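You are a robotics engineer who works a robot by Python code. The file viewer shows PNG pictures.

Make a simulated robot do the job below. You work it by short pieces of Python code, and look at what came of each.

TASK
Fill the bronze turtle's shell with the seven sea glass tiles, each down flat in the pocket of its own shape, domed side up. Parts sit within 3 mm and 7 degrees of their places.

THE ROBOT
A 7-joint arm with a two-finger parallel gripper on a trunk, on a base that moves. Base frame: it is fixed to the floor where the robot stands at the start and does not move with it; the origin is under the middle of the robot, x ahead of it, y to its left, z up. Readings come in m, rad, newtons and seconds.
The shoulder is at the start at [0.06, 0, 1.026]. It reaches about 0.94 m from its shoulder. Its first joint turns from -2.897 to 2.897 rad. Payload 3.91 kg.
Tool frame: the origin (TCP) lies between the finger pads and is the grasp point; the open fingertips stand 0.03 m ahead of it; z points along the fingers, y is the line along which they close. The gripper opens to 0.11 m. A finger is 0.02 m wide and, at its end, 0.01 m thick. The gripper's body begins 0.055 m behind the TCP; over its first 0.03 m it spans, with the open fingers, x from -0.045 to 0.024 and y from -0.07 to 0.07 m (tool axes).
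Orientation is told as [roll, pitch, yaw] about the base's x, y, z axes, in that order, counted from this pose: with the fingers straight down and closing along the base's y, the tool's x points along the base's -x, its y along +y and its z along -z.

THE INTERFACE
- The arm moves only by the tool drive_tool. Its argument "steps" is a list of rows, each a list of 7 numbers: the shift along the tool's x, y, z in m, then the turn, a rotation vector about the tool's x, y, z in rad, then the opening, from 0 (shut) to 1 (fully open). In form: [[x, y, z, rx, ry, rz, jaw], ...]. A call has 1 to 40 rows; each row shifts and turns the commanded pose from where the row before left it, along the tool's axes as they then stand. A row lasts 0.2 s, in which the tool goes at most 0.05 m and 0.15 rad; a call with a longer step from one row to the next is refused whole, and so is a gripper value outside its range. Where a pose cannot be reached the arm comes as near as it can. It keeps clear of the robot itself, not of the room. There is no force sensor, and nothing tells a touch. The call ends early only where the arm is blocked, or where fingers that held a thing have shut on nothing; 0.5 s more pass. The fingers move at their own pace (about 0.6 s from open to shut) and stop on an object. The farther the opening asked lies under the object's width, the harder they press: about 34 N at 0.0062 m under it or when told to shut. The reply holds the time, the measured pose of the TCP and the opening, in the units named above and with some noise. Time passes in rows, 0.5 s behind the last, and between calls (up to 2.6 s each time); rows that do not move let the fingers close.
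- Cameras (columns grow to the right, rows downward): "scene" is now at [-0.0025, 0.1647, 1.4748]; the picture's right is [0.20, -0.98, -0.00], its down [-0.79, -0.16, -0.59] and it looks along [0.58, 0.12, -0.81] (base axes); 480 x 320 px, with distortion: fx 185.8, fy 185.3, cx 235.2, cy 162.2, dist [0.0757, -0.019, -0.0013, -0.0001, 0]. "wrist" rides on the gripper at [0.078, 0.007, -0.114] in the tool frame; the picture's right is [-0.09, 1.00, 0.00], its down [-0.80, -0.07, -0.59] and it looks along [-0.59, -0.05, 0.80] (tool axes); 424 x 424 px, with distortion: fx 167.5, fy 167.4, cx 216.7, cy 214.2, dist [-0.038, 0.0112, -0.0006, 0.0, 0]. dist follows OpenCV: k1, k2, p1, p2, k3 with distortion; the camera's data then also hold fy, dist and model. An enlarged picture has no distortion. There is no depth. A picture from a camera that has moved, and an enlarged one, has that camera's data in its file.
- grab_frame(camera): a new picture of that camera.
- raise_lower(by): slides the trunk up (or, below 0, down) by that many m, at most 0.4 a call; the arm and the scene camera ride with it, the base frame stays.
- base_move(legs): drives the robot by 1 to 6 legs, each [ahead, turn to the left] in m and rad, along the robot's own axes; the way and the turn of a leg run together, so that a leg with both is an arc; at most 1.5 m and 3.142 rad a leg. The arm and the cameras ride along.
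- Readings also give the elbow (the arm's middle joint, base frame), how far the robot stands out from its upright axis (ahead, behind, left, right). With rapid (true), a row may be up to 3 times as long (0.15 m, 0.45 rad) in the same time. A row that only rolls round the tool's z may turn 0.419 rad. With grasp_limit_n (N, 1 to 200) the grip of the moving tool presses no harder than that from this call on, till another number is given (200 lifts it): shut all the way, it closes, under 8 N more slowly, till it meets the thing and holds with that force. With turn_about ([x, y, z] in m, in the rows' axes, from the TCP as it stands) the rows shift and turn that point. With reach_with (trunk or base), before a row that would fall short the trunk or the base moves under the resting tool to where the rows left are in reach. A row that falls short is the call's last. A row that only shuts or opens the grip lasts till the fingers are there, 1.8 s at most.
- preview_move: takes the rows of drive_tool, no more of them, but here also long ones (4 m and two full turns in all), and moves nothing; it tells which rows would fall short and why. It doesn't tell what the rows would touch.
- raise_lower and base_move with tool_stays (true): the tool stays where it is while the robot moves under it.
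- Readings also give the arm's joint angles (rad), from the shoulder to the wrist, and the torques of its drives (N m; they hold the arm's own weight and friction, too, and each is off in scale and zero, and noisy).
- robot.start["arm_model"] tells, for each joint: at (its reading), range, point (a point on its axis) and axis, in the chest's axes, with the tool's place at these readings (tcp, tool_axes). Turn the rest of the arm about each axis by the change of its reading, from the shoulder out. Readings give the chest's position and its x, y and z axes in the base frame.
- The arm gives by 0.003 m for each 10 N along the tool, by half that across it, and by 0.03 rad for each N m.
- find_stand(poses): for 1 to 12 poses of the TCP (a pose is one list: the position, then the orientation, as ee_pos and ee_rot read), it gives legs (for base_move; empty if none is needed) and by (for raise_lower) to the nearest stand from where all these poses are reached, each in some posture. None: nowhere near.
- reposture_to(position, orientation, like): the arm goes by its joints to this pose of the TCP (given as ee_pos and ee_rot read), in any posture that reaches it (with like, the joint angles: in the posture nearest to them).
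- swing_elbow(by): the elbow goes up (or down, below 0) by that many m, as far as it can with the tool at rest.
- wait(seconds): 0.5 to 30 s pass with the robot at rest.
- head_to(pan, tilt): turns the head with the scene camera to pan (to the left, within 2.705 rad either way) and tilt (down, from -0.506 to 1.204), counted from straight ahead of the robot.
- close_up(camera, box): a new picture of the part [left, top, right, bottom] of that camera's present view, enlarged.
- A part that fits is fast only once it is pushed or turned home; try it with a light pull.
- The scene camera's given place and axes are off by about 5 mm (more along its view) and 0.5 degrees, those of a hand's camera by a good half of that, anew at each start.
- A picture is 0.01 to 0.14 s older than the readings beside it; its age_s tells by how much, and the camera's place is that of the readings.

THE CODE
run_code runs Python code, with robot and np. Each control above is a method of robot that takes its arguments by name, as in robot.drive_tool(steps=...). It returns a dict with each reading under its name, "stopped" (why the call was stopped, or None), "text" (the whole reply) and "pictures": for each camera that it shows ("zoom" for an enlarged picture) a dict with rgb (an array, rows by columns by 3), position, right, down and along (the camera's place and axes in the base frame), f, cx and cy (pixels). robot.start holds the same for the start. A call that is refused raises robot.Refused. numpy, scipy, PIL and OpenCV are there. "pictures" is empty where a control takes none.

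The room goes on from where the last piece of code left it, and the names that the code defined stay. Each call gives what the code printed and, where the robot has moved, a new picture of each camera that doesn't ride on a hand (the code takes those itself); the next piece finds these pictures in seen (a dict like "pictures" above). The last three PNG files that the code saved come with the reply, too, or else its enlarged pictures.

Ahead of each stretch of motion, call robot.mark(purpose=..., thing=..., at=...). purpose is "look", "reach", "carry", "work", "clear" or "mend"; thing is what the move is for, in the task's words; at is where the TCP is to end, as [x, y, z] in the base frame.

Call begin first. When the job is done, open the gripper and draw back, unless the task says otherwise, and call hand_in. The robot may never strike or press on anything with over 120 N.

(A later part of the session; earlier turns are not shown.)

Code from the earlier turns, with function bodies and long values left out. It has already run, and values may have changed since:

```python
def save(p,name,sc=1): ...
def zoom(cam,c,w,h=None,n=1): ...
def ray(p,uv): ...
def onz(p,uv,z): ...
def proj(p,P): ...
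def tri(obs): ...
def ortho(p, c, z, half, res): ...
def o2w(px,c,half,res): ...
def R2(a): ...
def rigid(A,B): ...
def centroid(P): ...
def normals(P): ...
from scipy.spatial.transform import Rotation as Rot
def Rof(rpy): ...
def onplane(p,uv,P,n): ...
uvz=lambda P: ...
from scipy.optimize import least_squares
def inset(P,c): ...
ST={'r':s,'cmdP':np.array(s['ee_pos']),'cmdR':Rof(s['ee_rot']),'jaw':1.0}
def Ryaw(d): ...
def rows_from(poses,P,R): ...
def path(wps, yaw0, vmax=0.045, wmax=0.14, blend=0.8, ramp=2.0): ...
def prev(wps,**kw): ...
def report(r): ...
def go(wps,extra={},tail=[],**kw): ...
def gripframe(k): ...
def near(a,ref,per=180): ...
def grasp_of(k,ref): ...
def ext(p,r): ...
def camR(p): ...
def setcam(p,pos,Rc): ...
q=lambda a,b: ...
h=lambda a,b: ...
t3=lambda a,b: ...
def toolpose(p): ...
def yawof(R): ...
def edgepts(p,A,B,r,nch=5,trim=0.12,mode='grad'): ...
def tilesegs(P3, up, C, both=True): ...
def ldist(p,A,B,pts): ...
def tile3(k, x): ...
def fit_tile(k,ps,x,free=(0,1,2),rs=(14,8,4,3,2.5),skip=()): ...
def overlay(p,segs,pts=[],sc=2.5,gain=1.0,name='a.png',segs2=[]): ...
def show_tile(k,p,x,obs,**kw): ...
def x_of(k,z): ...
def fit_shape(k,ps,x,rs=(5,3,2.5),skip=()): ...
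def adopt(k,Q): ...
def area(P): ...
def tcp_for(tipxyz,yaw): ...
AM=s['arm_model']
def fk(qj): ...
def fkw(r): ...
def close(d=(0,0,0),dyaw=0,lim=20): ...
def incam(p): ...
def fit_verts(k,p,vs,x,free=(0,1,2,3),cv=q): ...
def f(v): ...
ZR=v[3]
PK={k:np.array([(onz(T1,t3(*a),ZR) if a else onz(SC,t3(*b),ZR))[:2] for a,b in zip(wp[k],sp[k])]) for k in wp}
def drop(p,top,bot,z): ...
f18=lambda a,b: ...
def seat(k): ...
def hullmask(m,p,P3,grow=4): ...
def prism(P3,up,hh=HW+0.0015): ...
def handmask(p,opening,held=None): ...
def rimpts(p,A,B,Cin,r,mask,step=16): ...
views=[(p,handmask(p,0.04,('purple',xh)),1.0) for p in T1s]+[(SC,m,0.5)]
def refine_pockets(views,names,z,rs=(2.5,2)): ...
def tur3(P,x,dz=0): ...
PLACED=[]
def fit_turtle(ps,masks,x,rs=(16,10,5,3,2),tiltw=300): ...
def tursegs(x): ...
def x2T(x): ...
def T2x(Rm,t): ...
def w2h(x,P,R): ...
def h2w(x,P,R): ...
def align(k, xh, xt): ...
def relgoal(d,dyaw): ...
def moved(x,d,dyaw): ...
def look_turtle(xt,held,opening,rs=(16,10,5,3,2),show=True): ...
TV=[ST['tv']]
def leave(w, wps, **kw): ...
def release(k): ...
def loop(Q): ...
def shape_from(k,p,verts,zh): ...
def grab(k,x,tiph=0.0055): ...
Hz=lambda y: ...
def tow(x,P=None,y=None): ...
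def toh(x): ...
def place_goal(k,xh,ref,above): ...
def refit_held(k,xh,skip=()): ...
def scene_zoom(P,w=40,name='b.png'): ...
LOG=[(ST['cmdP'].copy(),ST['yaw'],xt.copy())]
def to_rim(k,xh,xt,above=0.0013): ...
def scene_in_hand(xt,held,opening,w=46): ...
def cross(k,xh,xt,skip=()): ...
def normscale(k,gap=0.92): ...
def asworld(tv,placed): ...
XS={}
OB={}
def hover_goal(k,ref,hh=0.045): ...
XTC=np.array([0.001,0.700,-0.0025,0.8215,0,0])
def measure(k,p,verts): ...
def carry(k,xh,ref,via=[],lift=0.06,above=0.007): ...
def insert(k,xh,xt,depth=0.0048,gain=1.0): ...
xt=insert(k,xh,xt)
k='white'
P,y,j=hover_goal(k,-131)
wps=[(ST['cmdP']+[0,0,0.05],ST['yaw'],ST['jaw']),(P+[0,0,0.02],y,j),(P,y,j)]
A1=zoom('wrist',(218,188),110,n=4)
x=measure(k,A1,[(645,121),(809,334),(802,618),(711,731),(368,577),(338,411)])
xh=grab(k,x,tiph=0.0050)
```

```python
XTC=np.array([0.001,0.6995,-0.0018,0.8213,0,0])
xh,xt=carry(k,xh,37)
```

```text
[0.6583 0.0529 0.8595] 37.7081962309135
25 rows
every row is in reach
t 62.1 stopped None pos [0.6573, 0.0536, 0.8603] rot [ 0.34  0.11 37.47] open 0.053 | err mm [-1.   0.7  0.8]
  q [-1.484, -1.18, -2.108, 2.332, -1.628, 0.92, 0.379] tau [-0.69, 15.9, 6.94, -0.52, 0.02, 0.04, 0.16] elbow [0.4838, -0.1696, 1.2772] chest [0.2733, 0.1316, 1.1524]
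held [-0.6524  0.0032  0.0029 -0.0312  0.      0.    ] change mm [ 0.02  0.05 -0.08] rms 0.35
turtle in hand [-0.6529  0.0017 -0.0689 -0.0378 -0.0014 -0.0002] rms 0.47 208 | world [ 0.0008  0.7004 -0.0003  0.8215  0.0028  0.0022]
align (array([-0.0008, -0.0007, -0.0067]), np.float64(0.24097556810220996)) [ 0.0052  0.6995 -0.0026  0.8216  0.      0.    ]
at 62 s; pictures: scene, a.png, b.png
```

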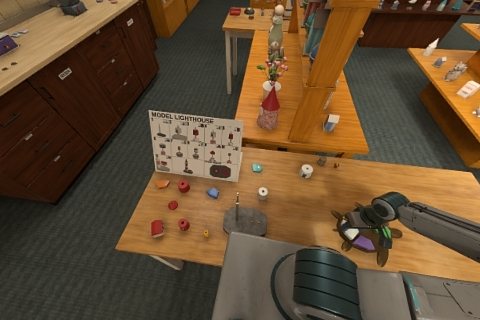

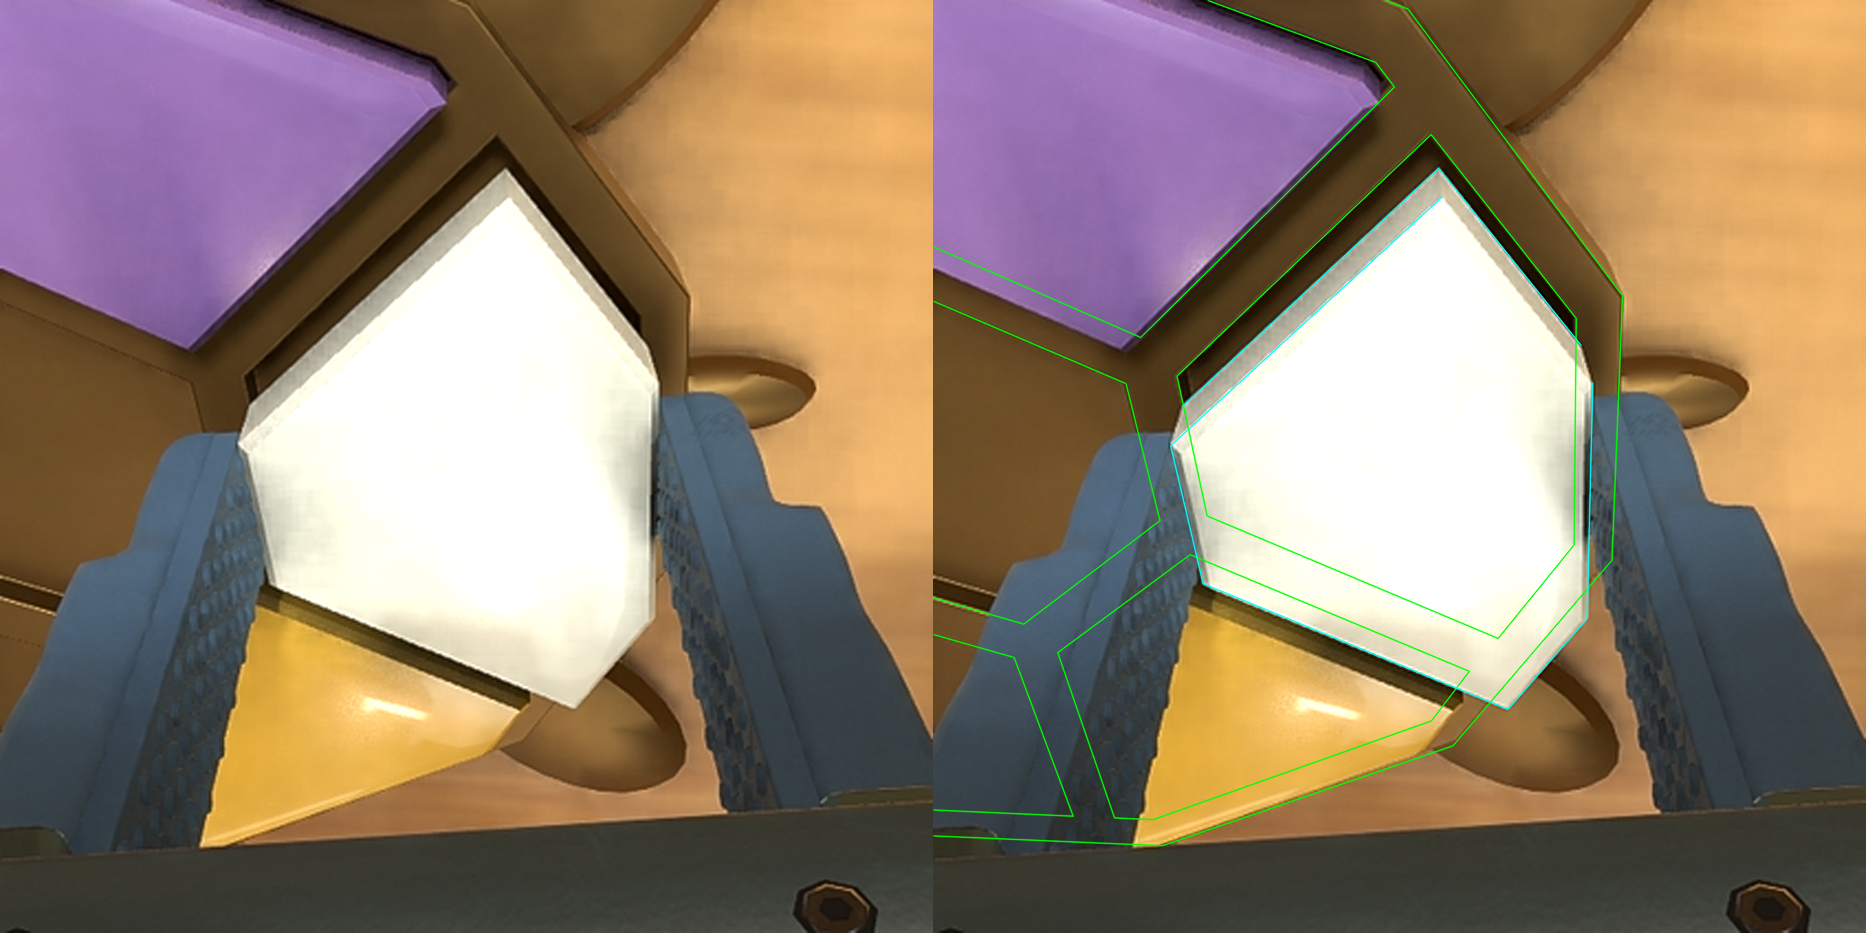

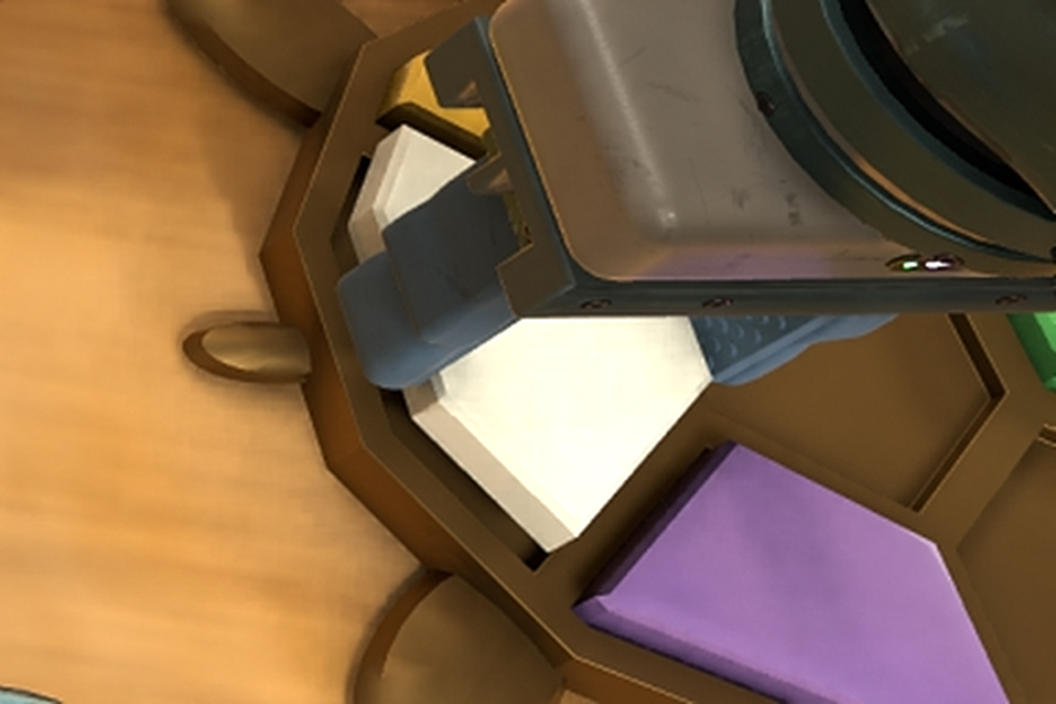

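```python
TV.append(ST['tv'])
xt=insert(k,xh,xt,gain=0.9)
```

```text
t 63.2 stopped None pos [0.6569, 0.0523, 0.8476] rot [ 0.29  0.11 37.87] open 0.053 | err mm [-1.2  0.3 -0.4]
  q [-1.492, -1.203, -2.133, 2.32, -1.662, 0.915, 0.38] tau [0.07, 17.01, 6.92, 0.22, -0.02, 0.13, 0.1] elbow [0.4882, -0.1661, 1.2703] chest [0.2734, 0.1315, 1.1524]
turtle in hand [-0.6586  0.0019 -0.0676 -0.027  -0.0028 -0.0014] rms 0.39 153 | world [ 0.002   0.7009 -0.001   0.8208  0.0021 -0.001 ]
align (array([-0.0002,  0.0007,  0.004 ]), np.float64(-0.08438703140132725))
at 63 s; pictures: scene, a.png, b.png
```

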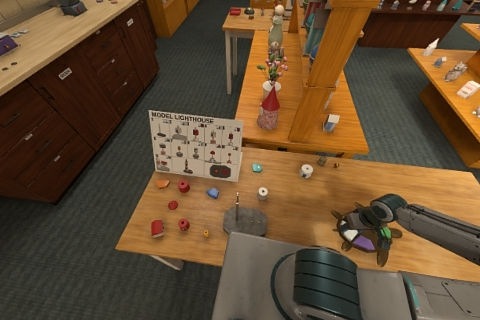

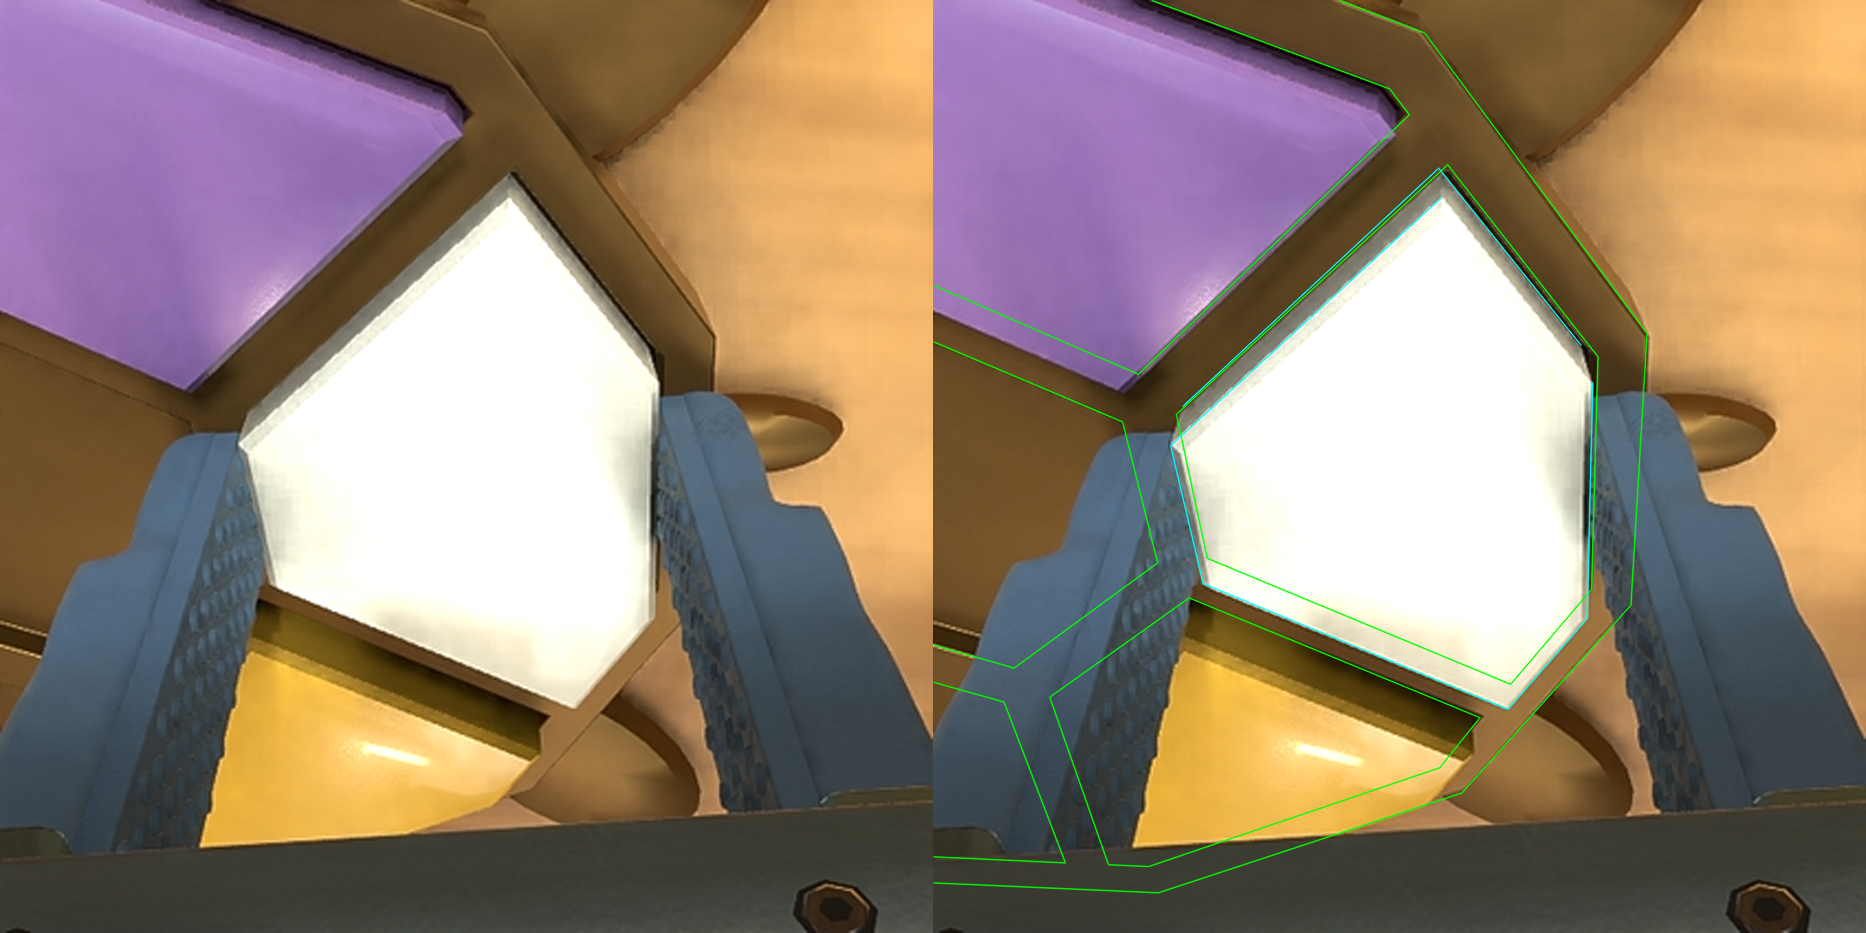

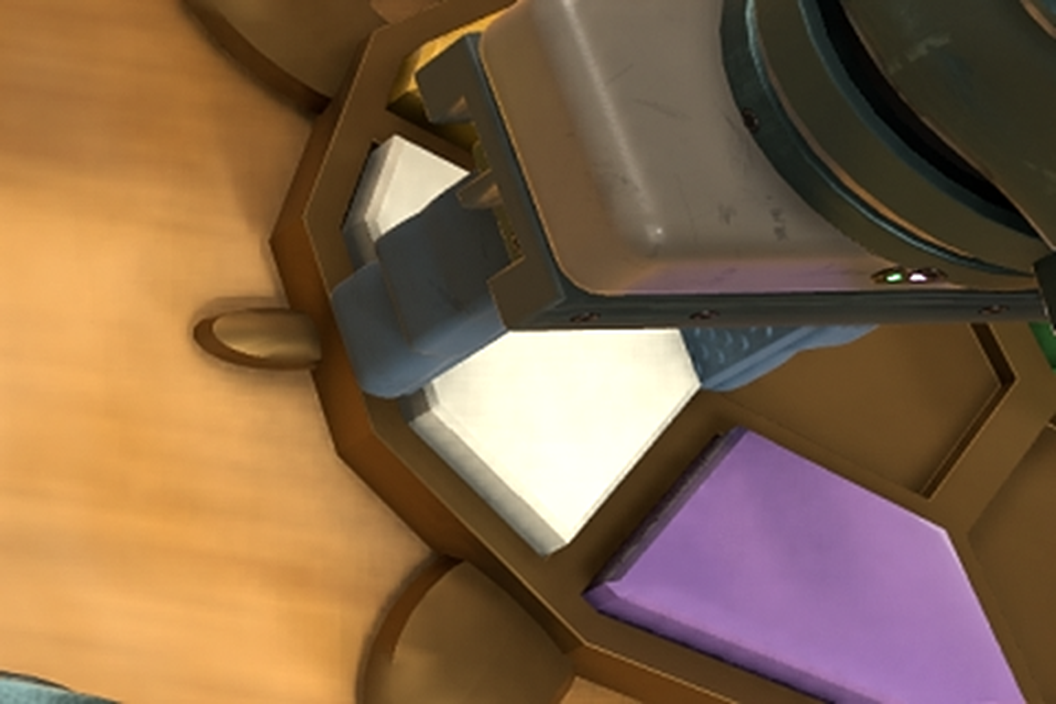

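```python
def box(xr,yr,zr,st=0.01):
    g=[np.linspace(a,b,max(2,int((b-a)/st)+1)) for a,b in(xr,yr,zr)];return np.array(np.meshgrid(*g)).reshape(3,-1).T
def cyl(r,z0,z1):return np.array([[r*np.cos(a),r*np.sin(a),z] for a in np.linspace(0,6.28,24) for z in np.arange(z0,z1,0.015)])
def handcloud(op):
    return np.vstack([box((-.01,.01),(-op/2-.011,op/2+.011),(0,.03)),box((-.011,.011),(-op/2-.02,op/2+.02),(-.055,0)),box((-.045,.024),(-.07,.07),(-.12,-.055),.015),box((.024,.105),(-.012,.026),(-.145,-.10),.015),cyl(0.055,-.26,-.12)])
SB0=np.array([0.570,0.545,0.806]);SE1=np.array([0.3765,0.9194,0.806])-SB0;SE2=OB['TR']-SB0
def d_sign(P):
    A=np.c_[SE1,SE2];ab=np.linalg.lstsq(A,(P-SB0).T,rcond=None)[0].clip(0,1);return np.linalg.norm(P-SB0-(A@ab).T,axis=1).min()
def d_rod(P): return np.linalg.norm(P-np.c_[np.tile(OB['rod'][:2],(len(P),1)),P[:,2].clip(.8,1.068)],axis=1).min()-0.007
def d_small(P):
    return min(np.hypot((np.linalg.norm(P[:,:2]-c,axis=1)-r).clip(0),(P[:,2]-z).clip(0)).min() for c,r,z in[(OB['white cyl'][:2],.025,.845),(OB['red cyl'][:2],.03,.845),((0.82,0.31),.032,.85),((0.44,0.41),.1,.835),((.3,.71),.025,.83),((.275,.6),.025,.85)])
def clear(P,R,op):
    C=handcloud(op)@R.T+P;return np.array([d_sign(C),d_rod(C),d_small(C)])
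def pathclear(wps,**kw):
    ps=path(wps,ST['yaw'],**{**kw,'vmax':kw.get('vmax',0.045)});c=np.array([clear(p,R,max(j*.11,0.05)) for p,R,j in ps]);print('least clearance sign, rod, small',c.min(0));return c.min()
for kk,ref in[('orange',141),('orange',-39),('blue',89),('blue',-91)]:
    P,y,j=hover_goal(kk,ref,0.005);print(kk,P,y,clear(P,Ryaw(y),0.058))
for y in(115,50.5,-8.5):print('teal',y,clear(np.r_[XS['teal'][1:3],0.839],Ryaw(y),0.062))
LIM=np.array(AM['range'])
def ik(P,R,q0,r=None,wq=0.02):
    r=r or ST['r'];C=np.array(r['chest axes']).T;Pc=C.T@(P-r['chest position']);Rc=C.T@R
    def f(qj):
        p,Rr,_=fk(qj);return np.r_[(p-Pc)*10,Rot.from_matrix(Rr@Rc.T).as_rotvec()*3,(qj-q0)*wq]
    return least_squares(f,np.clip(q0,LIM[:,0]+.01,LIM[:,1]-.01),bounds=(LIM[:,0],LIM[:,1])).x
def simj(qa,qb):
    r=ST['r'];C=np.array(r['chest axes']).T
    for t in np.linspace(0,1,9):
        p,Rr,pts=fk(qa+(qb-qa)*t);P=C@p+r['chest position'];print(round(t,2),P,yawof(C@Rr).round(0),'elbow',C@pts[3]+r['chest position'],clear(P,C@Rr,.065))
qa=ik(ST['cmdP']+[0,0,0.08],ST['cmdR'],np.array(ST['r']['joint angles']));print(qa)
for Pb,yb,like in[([0.42,0.62,1.15],120,[-0.8,0.4,-0.2,1.5,0,1.3,-.6]),([0.53,0.42,1.16],90,[-0.5,0.1,0,1.9,0,1.1,-.6]),([0.36,0.76,1.05],135,[-1,0.8,0,1,0,1.3,-.9])]:
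    qb=ik(np.array(Pb),Ryaw(yb),np.array(like));print(qb);simj(qa,qb)
```

```text
orange [0.3488 0.8237 0.8365] 140.29788041979384 [0.0278 0.2943 0.0491]
orange [0.3488 0.8237 0.8365] -39.70211958020616 [0.0278 0.3091 0.0491]
blue [0.4546 0.6021 0.8365] 88.31047003083819 [0.0365 0.0559 0.074 ]
blue [0.4546 0.6021 0.8365] -91.68952996916181 [0.0365 0.1086 0.0738]
teal 115 [0.0322 0.21   0.07  ]
teal 50.5 [0.0131 0.1859 0.0957]
teal -8.5 [0.03   0.1859 0.0762]
[-1.3903 -1.0686 -1.9277  2.3644 -1.4269  0.9789  0.2646]
[-0.9503  0.3104 -0.0327  1.8013  0.0115  1.03   -0.7314]
0.0 [0.6581 0.052  0.928 ] [-0. -0. 38.] elbow [ 0.4518 -0.1602  1.3238] [0.4456 0.3724 0.25  ]
0.12 [0.7088 0.0604 1.0299] [-7. -5. 41.] elbow [ 0.4278 -0.1272  1.3862] [0.462  0.3878 0.2593]
0.25 [0.7342 0.1005 1.1303] [-14.  -9.  48.] elbow [ 0.4039 -0.0817  1.4401] [0.4486 0.3841 0.2957]
0.38 [0.7345 0.1714 1.2135] [-20. -10.  57.] elbow [ 0.3823 -0.0257  1.483 ] [0.4127 0.3632 0.3429]
0.5 [0.7115 0.2661 1.2666] [-24.  -9.  68.] elbow [0.3648 0.0382 1.5133] [0.3641 0.3281 0.3857]
0.62 [0.667  0.3724 1.282 ] [-25.  -5.  81.] elbow [0.3528 0.1066 1.5301] [0.2935 0.2763 0.3932]
0.75 [0.6023 0.4752 1.2603] [-21.  -1.  94.] elbow [0.347  0.1764 1.5334] [0.2305 0.209  0.3725]
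0.88 [0.5191 0.5607 1.2108] [-12.   1. 107.] elbow [0.3477 0.2442 1.5239] [0.1901 0.1558 0.3396]
1.0 [0.42 0.62 1.15] [  0.   0. 120.] elbow [0.3546 0.3072 1.5028] [0.2082 0.1588 0.2809]
[-0.4837 -0.0404 -0.0196  2.2183 -0.0011  0.9635 -0.6563]
0.0 [0.6581 0.052  0.928 ] [-0. -0. 38.] elbow [ 0.4518 -0.1602  1.3238] [0.4456 0.3724 0.25  ]
0.12 [0.6842 0.0575 1.0145] [-4. -6. 39.] elbow [ 0.4125 -0.1423  1.3729] [0.463  0.379  0.2646]
0.25 [0.6923 0.0789 1.0952] [ -8. -10.  43.] elbow [ 0.3765 -0.1131  1.4173] [0.4643 0.3711 0.2961]
0.38 [0.6861 0.1177 1.1612] [-12. -12.  50.] elbow [ 0.3465 -0.0739  1.4556] [0.4495 0.3524 0.3312]
0.5 [0.6696 0.1716 1.2056] [-15. -11.  57.] elbow [ 0.3249 -0.0271  1.4867] [0.4229 0.3224 0.3592]
0.62 [0.6455 0.2353 1.225 ] [-16.  -8.  65.] elbow [0.3132 0.0244 1.5101] [0.3844 0.2817 0.365 ]
0.75 [0.6149 0.3019 1.2199] [-14.  -5.  73.] elbow [0.3122 0.0774 1.5255] [0.338  0.2225 0.3426]
0.88 [0.5769 0.365  1.1952] [-9. -1. 82.] elbow [0.3219 0.1286 1.5332] [0.2844 0.1542 0.3162]
1.0 [0.53 0.42 1.16] [ 0.  0. 90.] elbow [0.3415 0.1751 1.5337] [0.2347 0.0848 0.285 ]
[-1.0644  0.7447  0.0042  1.3778 -0.0036  1.019  -0.8371]
0.0 [0.6581 0.052  0.928 ] [-0. -0. 38.] elbow [ 0.4518 -0.1602  1.3238] [0.4456 0.3724 0.25  ]
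0.12 [0.732  0.0501 1.0517] [-12.  -6.  41.] elbow [ 0.4288 -0.1128  1.4023] [0.475  0.4062 0.2696]
0.25 [0.7713 0.1012 1.179 ] [-22.  -9.  49.] elbow [ 0.4045 -0.0471  1.4655] [0.4563 0.415  0.326 ]
0.38 [0.775  0.2032 1.2806] [-31. -10.  60.] elbow [0.3816 0.0327 1.5093] [0.4094 0.3972 0.3904]
0.5 [0.7448 0.3409 1.3325] [-36.  -6.  75.] elbow [0.3625 0.1211 1.531 ] [0.3401 0.3581 0.4367]
0.62 [0.6838 0.4891 1.3229] [-36.  -0.  90.] elbow [0.3489 0.212  1.5299] [0.2431 0.3065 0.4346]
0.75 [0.5958 0.6201 1.2569] [-29.   5. 106.] elbow [0.3414 0.2993 1.5069] [0.1834 0.2594 0.3989]
0.88 [0.4853 0.7127 1.1556] [-16.   6. 122.] elbow [0.3399 0.3775 1.4645] [0.1266 0.2421 0.2715]
1.0 [0.36 0.76 1.05] [  0.   0. 135.] elbow [0.3435 0.4425 1.4063] [0.147  0.2391 0.175 ]
at 63 s; pictures: none, as the robot has not moved
```

```python
r=release('white');PLACED.append('white')
k='orange';Po,yo,jo=hover_goal(k,141)
r=go([(ST['cmdP']+[0,0,0.07],ST['yaw'],jo)])
Pb=np.array([0.60,0.27,1.15]);yb=70.0
qb=ik(Pb,Ryaw(yb),np.array([0.05,0.0,0,2.3,0,0.9,-.8]));print(qb);simj(np.array(r['joint angles']),qb)
xt=look_turtle(toh(XTC),None,r['opening'],show=False);TV.append(ST['tv']);print(tow(xt))
p=zoom('wrist',(165,175),170,n=3);save((p['rgb']*1.2).clip(0,255),'a.png',2.2)
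robot.mark(purpose='reach',thing='orange sea glass tile',at=(Po-[0,0,.04]).tolist())
r=robot.reposture_to(position=Pb.tolist(),orientation=[0,0,float(np.radians(yb))],like=qb.tolist())
ST.update(r=r,cmdP=Pb,cmdR=Ryaw(yb),yaw=yb);report(r)
wps=[(np.array([0.47,0.50,1.15]),105,jo),(np.array([Po[0]-0.005,Po[1]-0.03,1.0]),yo,jo),(Po,yo,jo)]
pathclear(wps,blend=1.5);prev(wps,blend=1.5);
```

```text
t 63.9 stopped None pos [0.657, 0.0519, 0.8473] rot [ 0.    0.   37.93] open 0.0632 | err mm [-1.1 -0.1 -0.7]
  q [-1.492, -1.203, -2.135, 2.321, -1.669, 0.915, 0.387] tau [-0.01, 16.0, 6.91, -0.06, 0.13, -0.04, 0.09] elbow [0.4882, -0.1661, 1.2703] chest [0.2733, 0.1315, 1.1524]
t 65.1 stopped None pos [0.658, 0.051, 0.9199] rot [ 0.    0.   37.93] open 0.0632 | err mm [-0.1 -1.   1.9]
  q [-1.412, -1.063, -1.967, 2.36, -1.442, 0.949, 0.272] tau [-0.83, 14.43, 6.6, -1.6, 0.04, 0.07, 0.08] elbow [0.4567, -0.1576, 1.3245] chest [0.2732, 0.1316, 1.1524]
[ 0.0518 -0.1201 -0.0069  2.3327 -0.001   0.9289 -0.8301]
0.0 [0.6584 0.0517 0.9195] [ 0.  0. 38.] elbow [ 0.4578 -0.1572  1.3245] [0.4439 0.3728 0.2456]
0.12 [0.6748 0.0396 1.0041] [-3. -6. 37.] elbow [ 0.3978 -0.1478  1.3704] [0.478  0.3889 0.2762]
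0.25 [0.6745 0.0396 1.0822] [ -7. -10.  39.] elbow [ 0.3439 -0.1217  1.4123] [0.4982 0.391  0.3172]
0.38 [0.6641 0.0558 1.1458] [-11. -12.  43.] elbow [ 0.3009 -0.0815  1.449 ] [0.5016 0.382  0.3551]
0.5 [0.6501 0.0875 1.1885] [-14. -11.  48.] elbow [ 0.2726 -0.0318  1.4795] [0.4882 0.3613 0.3789]
0.62 [0.6369 0.1299 1.2075] [-15.  -8.  53.] elbow [0.2611 0.0222 1.5033] [0.4612 0.3301 0.3858]
0.75 [0.6257 0.1772 1.2037] [-13.  -4.  59.] elbow [0.2665 0.0746 1.5202] [0.4257 0.2912 0.3671]
0.88 [0.6143 0.2246 1.1819] [-8. -1. 65.] elbow [0.2872 0.1201 1.5304] [0.3874 0.2485 0.3316]
1.0 [0.6  0.27 1.15] [ 0.  0. 70.] elbow [0.3199 0.1543 1.5343] [0.3461 0.2009 0.2922]
turtle in hand [-0.6595  0.0019 -0.0664 -0.0974  0.0009  0.0003] rms 0.23 140 | world [ 0.0013  0.7008 -0.0001  0.8216 -0.0003 -0.0001]
[ 0.0024  0.6982 -0.0012  0.8206  0.      0.    ]
t 68.8 stopped None pos [0.6002, 0.2706, 1.1496] rot [-0.11 -0.17 70.24] open 0.0632 | err mm [ 0.2  0.6 -0.4]
  q [0.042, -0.122, -0.016, 2.332, -0.002, 0.93, -0.831] tau [-0.64, -6.91, 0.07, -6.61, 0.16, -0.02, 0.14] elbow [0.3186, 0.1498, 1.5351] chest [0.2722, 0.1314, 1.1506]
least clearance sign, rod, small [0.0427 0.0528 0.0528]
19 rows
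every row is in reach
at 69 s; pictures: scene, a.png
```

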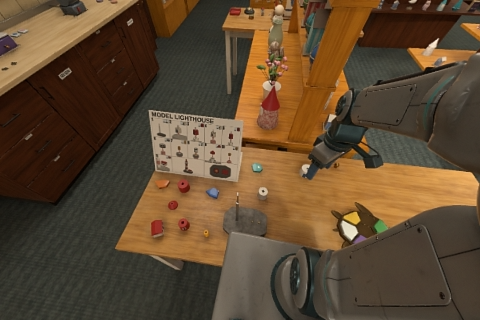

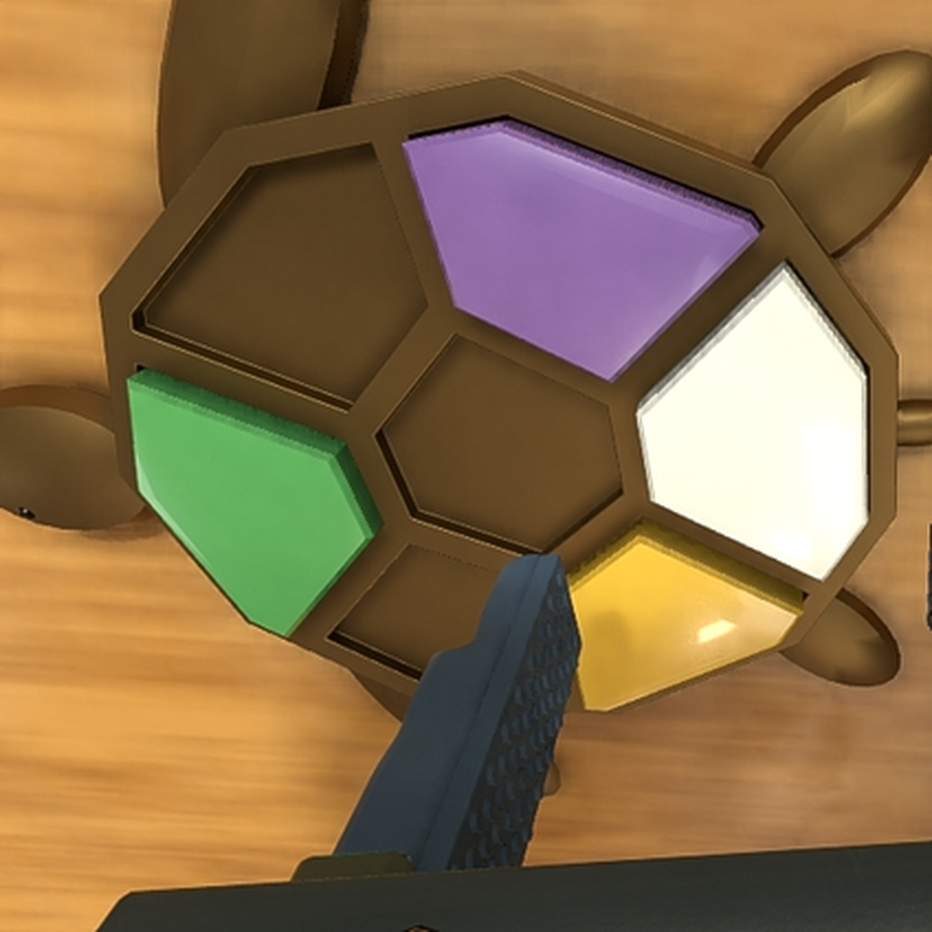

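```python
wps=[(np.array([0.48,0.53,1.165]),108,jo),(np.array([Po[0]-0.005,Po[1]-0.025,1.0]),yo,jo),(Po,yo,jo)]
assert pathclear(wps,blend=1.5)>0.035 and 'every row is in reach' in prev(wps,blend=1.5)['text']
r=go(wps,blend=1.5)
A1=zoom('wrist',(218,188),110,n=4);save(A1,'a.png',2.5);print(toolpose(A1)[0])
save(robot.grab_frame(camera='wrist')['pictures']['wrist'],'b.png',2)
```

```text
least clearance sign, rod, small [0.0427 0.0728 0.0531]
19 rows
every row is in reach
t 73.0 stopped None pos [0.3478, 0.8242, 0.8759] rot [ -0.11   0.06 140.66] open 0.0632 | err mm [-1.   0.5 -0.6]
  q [-0.899, 1.21, 0.405, 1.049, -0.466, 0.963, -0.677] tau [-0.19, -27.4, 3.11, -6.28, 0.03, -0.02, 0.16] elbow [0.3935, 0.5213, 1.254] chest [0.2722, 0.1317, 1.1506]
[0.3473 0.8246 0.8755]
at 73 s; pictures: scene, a.png, b.png
```

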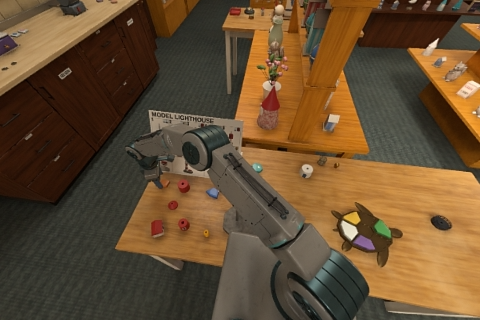

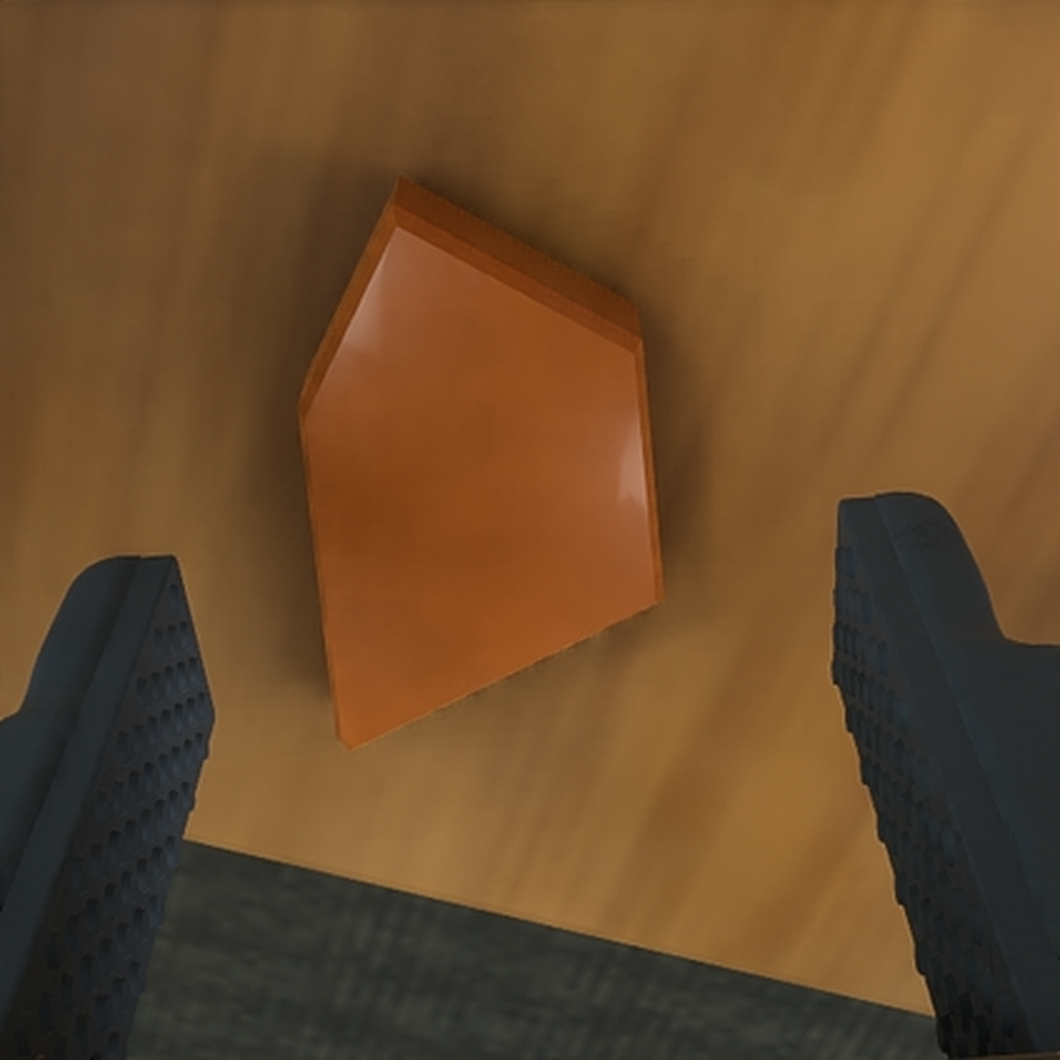

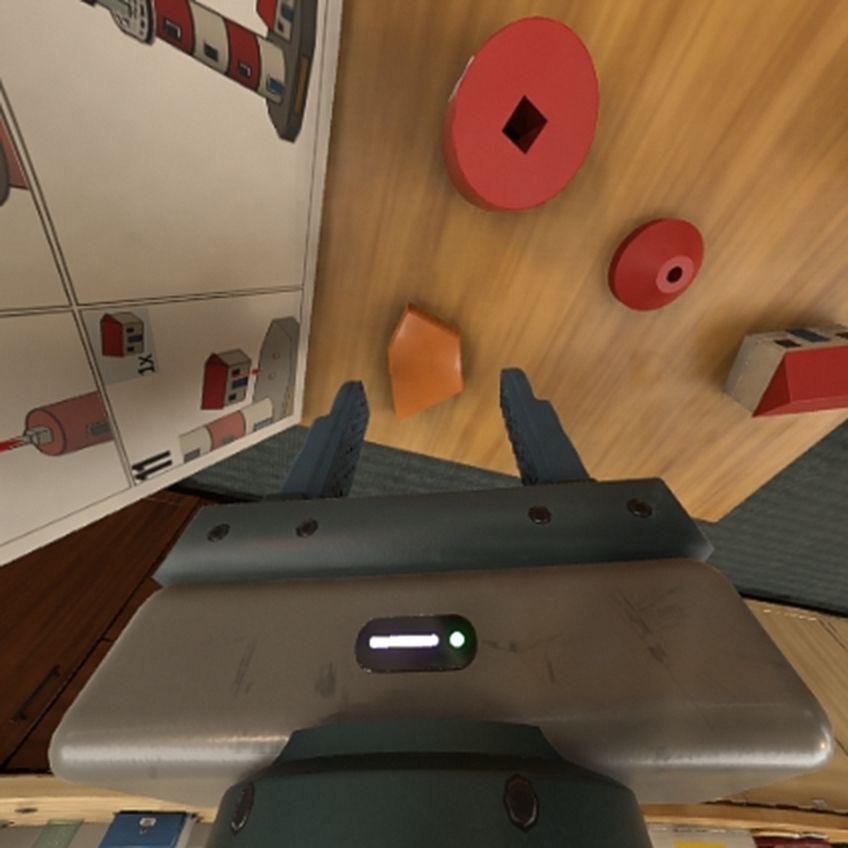

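```python
x=measure(k,A1,[(352,751),(336,738),(298,414),(395,203),(642,338),(664,601)])
assert 0.805<x[3]+ST['cmdP'][2]<0.8095
xh=grab(k,x,tiph=0.0050)
```

```text
orange vs old 0.66 size 0.04664138530055978 0.04616999896390361 gaps [[0.7, 0.7], [1.0, 0.6], [0.5, 0.6], [0.8, 0.9], [0.7, 0.7]]
gap 0.72 scale 0.9914
[ 0.2667  0.0066 -0.0057 -0.069   0.      0.    ] table at 0.8075007983152153
move [-0.0004 -0.0043 -0.0385] -0.572155281083198 width 0.04159894647658608
t 75.3 stopped None pos [0.3527, 0.8271, 0.8379] rot [ -0.06   0.06 139.63] open 0.0409 | err mm [ 0.8  0.4 -0.1]
  q [-0.908, 1.29, 0.389, 0.991, -0.471, 0.937, -0.674] tau [-0.59, -26.07, 3.21, -6.48, 0.08, 0.0, 0.12] elbow [0.3919, 0.5275, 1.2235] chest [0.2721, 0.1316, 1.1506]
pred [ 0.2767  0.007  -0.0013 -0.0305  0.      0.    ] fit [ 0.2858  0.0075 -0.0016 -0.0313  0.      0.    ] 0.3384394683658204
at 75 s; pictures: scene, a.png
```

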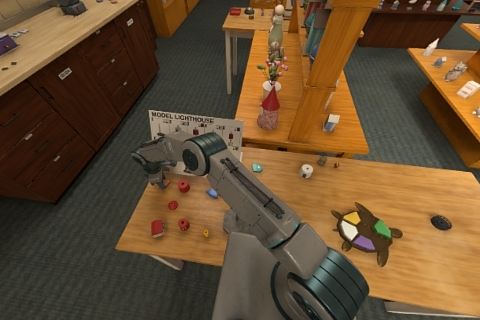

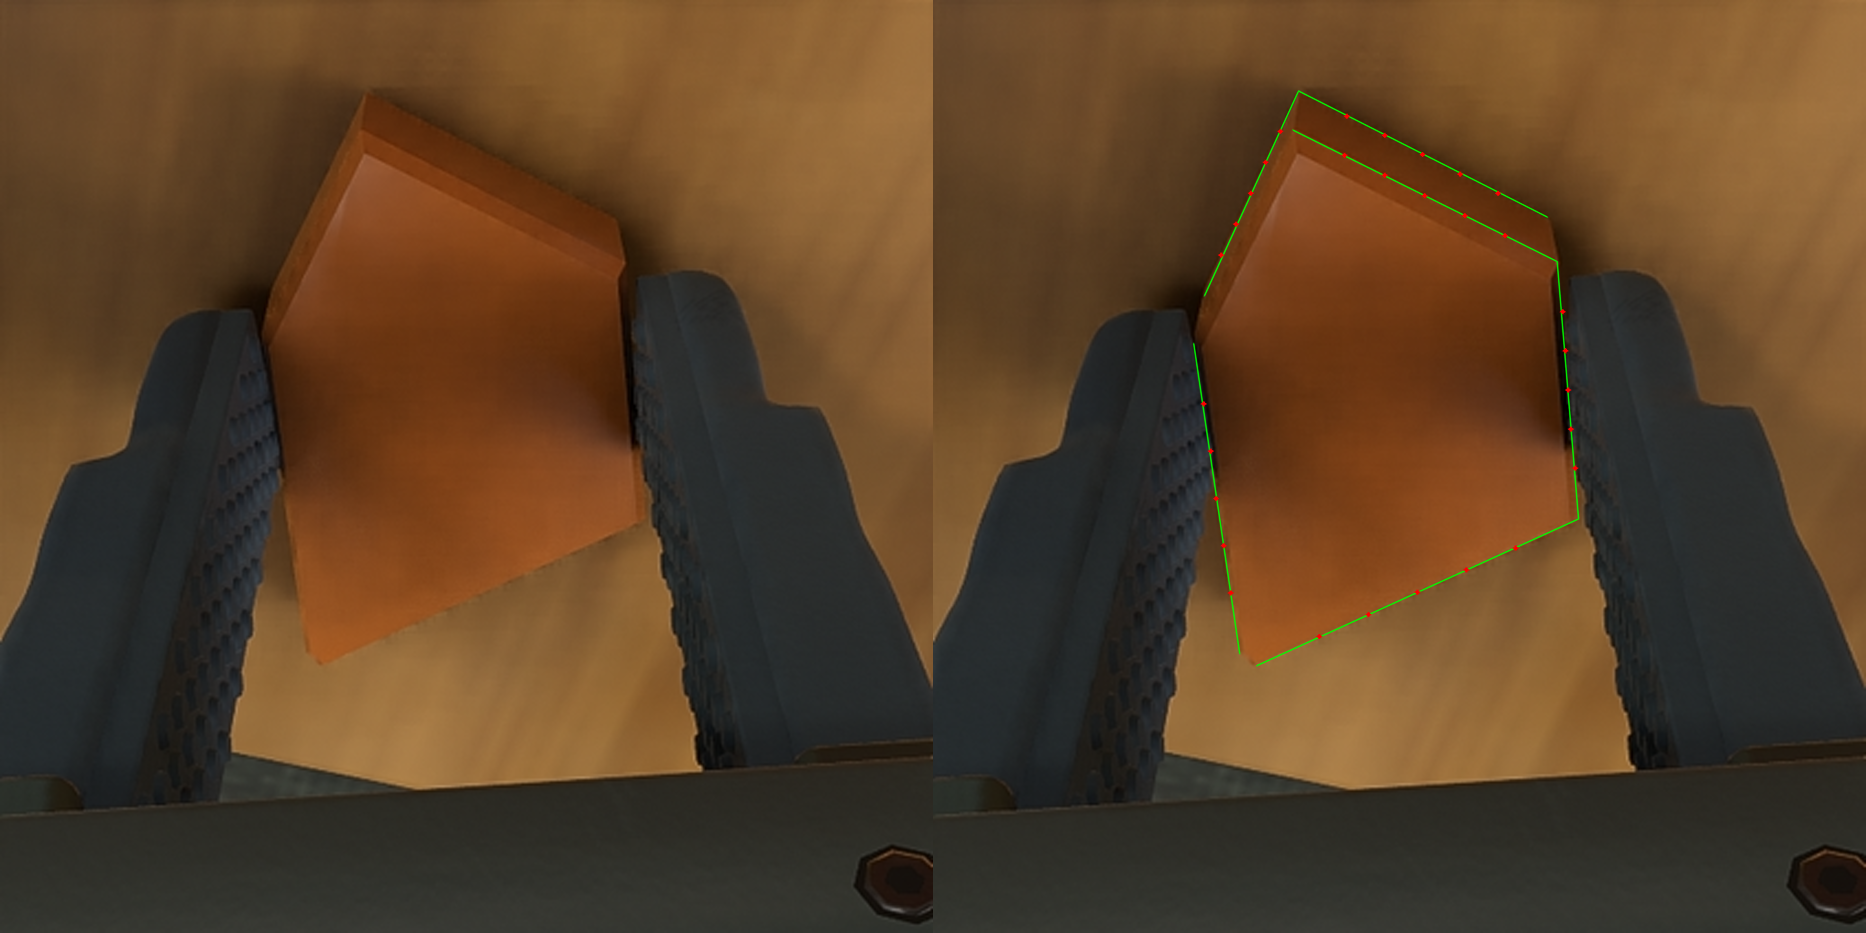

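```python
def outerpts(p,Q,i,r,m):
    a,b=Q[i],Q[(i+1)%len(Q)];up=np.array([0,0,1.]);n=np.cross(b-a,up);n/=np.linalg.norm(n);n*=np.sign(n@(a-Q.mean(0)));C=p['position'];tn=((C-a)@n)/((C-a)@up)
    if -0.01<tn<0.15:return []
    out=[]
    for v in edgepts(p,a,b,r,nch=14,trim=0.05):
        u,w=int(v[0]),int(v[1]);R_=int(r)+1
        if not m[max(0,w-R_):w+R_+1,max(0,u-R_):u+R_+1].any():out.append(v)
    return out
allv=views[:4]+asworld(TV[0],[])+asworld(TV[1],['purple'])+asworld(TV[2],['purple','yellow'])+asworld(TV[3],['purple','yellow','green'])+asworld(TV[4],PLACED)
P=PK['outer'].copy();Po_=P.copy();N=len(P);z3=lambda P:np.c_[P,np.full(len(P),ZR)]
for r_ in(3,2):
    Q=z3(P);obs=[(p,i,w,pts) for p,m,w in allv for i in range(N) for pts in [outerpts(p,Q,i,r_,m)] if pts]
    def f(v):
        Q=z3(v.reshape(-1,2));return np.concatenate([w*ldist(p,Q[i],Q[(i+1)%N],pts) for p,i,w,pts in obs]+[(v-Po_.ravel())*400])
    o=least_squares(f,P.ravel(),loss='soft_l1',f_scale=.4,x_scale=.001);P=o.x.reshape(-1,2)
PK['outer']=P;print(np.sqrt((o.fun**2).mean()),len(o.fun),(np.linalg.norm(P-Po_,axis=1)*1000).round(1))
def fit_turtle(ps,masks,x,rs=(16,10,5,3,2),tiltw=300):
    x=np.array(x,float);x0=x.copy();SQ={k:seat(k)[0] for k in PLACED}
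    for r in rs:
        obs=[]
        for p,m in zip(ps,masks):
            m=m.copy()
            for k,Q in SQ.items():hullmask(m,p,np.vstack([tur3(Q,x,0),tur3(Q,x,0.008)]),grow=2)
            for k in PK:
                if k in PLACED:continue
                Q=tur3(PK[k],x);N=len(Q)
                for i in range(N):
                    pts=outerpts(p,Q,i,r,m) if k=='outer' else rimpts(p,Q[i],Q[(i+1)%N],Q.mean(0),r,m)
                    if pts:obs.append((p,k,i,pts))
        def f(v):
            Qs={k:tur3(PK[k],v) for k in PK}
            return np.concatenate([ldist(p,Qs[k][i],Qs[k][(i+1)%len(Qs[k])],pts) for p,k,i,pts in obs]+[(v[4:]-x0[4:])*tiltw*max(1,r/2),[(v[3]-x0[3])*200*r]])
        o=least_squares(f,x,loss='soft_l1',f_scale=max(.4,r/6),x_scale=[.01,.001,.001,.001,.01,.01]);x=o.x
    return x,obs,np.sqrt((o.fun**2).mean()),len(o.fun)
def carry2(k,xh,wps,blend):
    assert pathclear(wps,blend=blend)>0.024 and 'every row is in reach' in prev(wps,blend=blend)['text']
    P=wps[-1][0];robot.mark(purpose='carry',thing=k+' sea glass tile',at=(P-[0,0,0.011]).tolist())
    r=go(wps,blend=blend)
    xh=refit_held(k,xh)
    xt=look_turtle(toh(XTC),(k,xh),r['opening'],rs=(22,16,10,5,3,2));print('align',align(k,xh,xt),tow(xt));scene_zoom(P-[0,0,.035],50)
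    LOG.append((ST['cmdP'].copy(),ST['yaw'],xt.copy()))
    return xh,xt
P,y=place_goal(k,xh,-15,0.007);print(P,y)
wps=[(ST['cmdP']+[-0.003,-0.005,0.15],ST['yaw'],0),(np.array([0.47,0.55,1.165]),100,0),(np.array([0.57,0.32,1.15]),55,0),(P+[0,0,0.11],y,0),(P,y,0)]
xh,xt=carry2(k,xh,wps,1.2)
```

```text
0.49111003651337537 582 [0.3 0.3 0.6 0.5 0.2 0.5 1.3 0.3 0.8 0.5 0.4]
[ 0.6815 -0.0491  0.8596] -15.971736567734183
least clearance sign, rod, small [0.0325 0.0761 0.0525]
30 rows
every row is in reach
t 81.8 stopped None pos [0.6831, -0.0479, 0.86] rot [ -0.23   0.06 -15.99] open 0.0409 | err mm [1.6 1.2 0.4]
  q [0.815, 0.784, -0.185, 2.133, 0.506, 0.265, -0.709] tau [-0.52, -19.44, -0.98, -2.48, 0.09, 0.05, 0.1] elbow [0.6012, 0.0486, 1.3949] chest [0.2724, 0.1314, 1.1506]
held [ 0.286   0.0075 -0.0016 -0.0313  0.      0.    ] change mm [-0.02  0.    0.04] rms 0.35
turtle in hand [ 0.2806  0.005   0.0486 -0.0389  0.0051 -0.0009] rms 0.53 191 | world [ 0.0021  0.6997 -0.0043  0.821   0.0022 -0.0031]
align (array([-0.0023, -0.002 , -0.0079]), np.float64(0.0398051929542806)) [ 0.0018  0.6967 -0.003   0.8207  0.      0.    ]
at 82 s; pictures: scene, a.png, b.png
```

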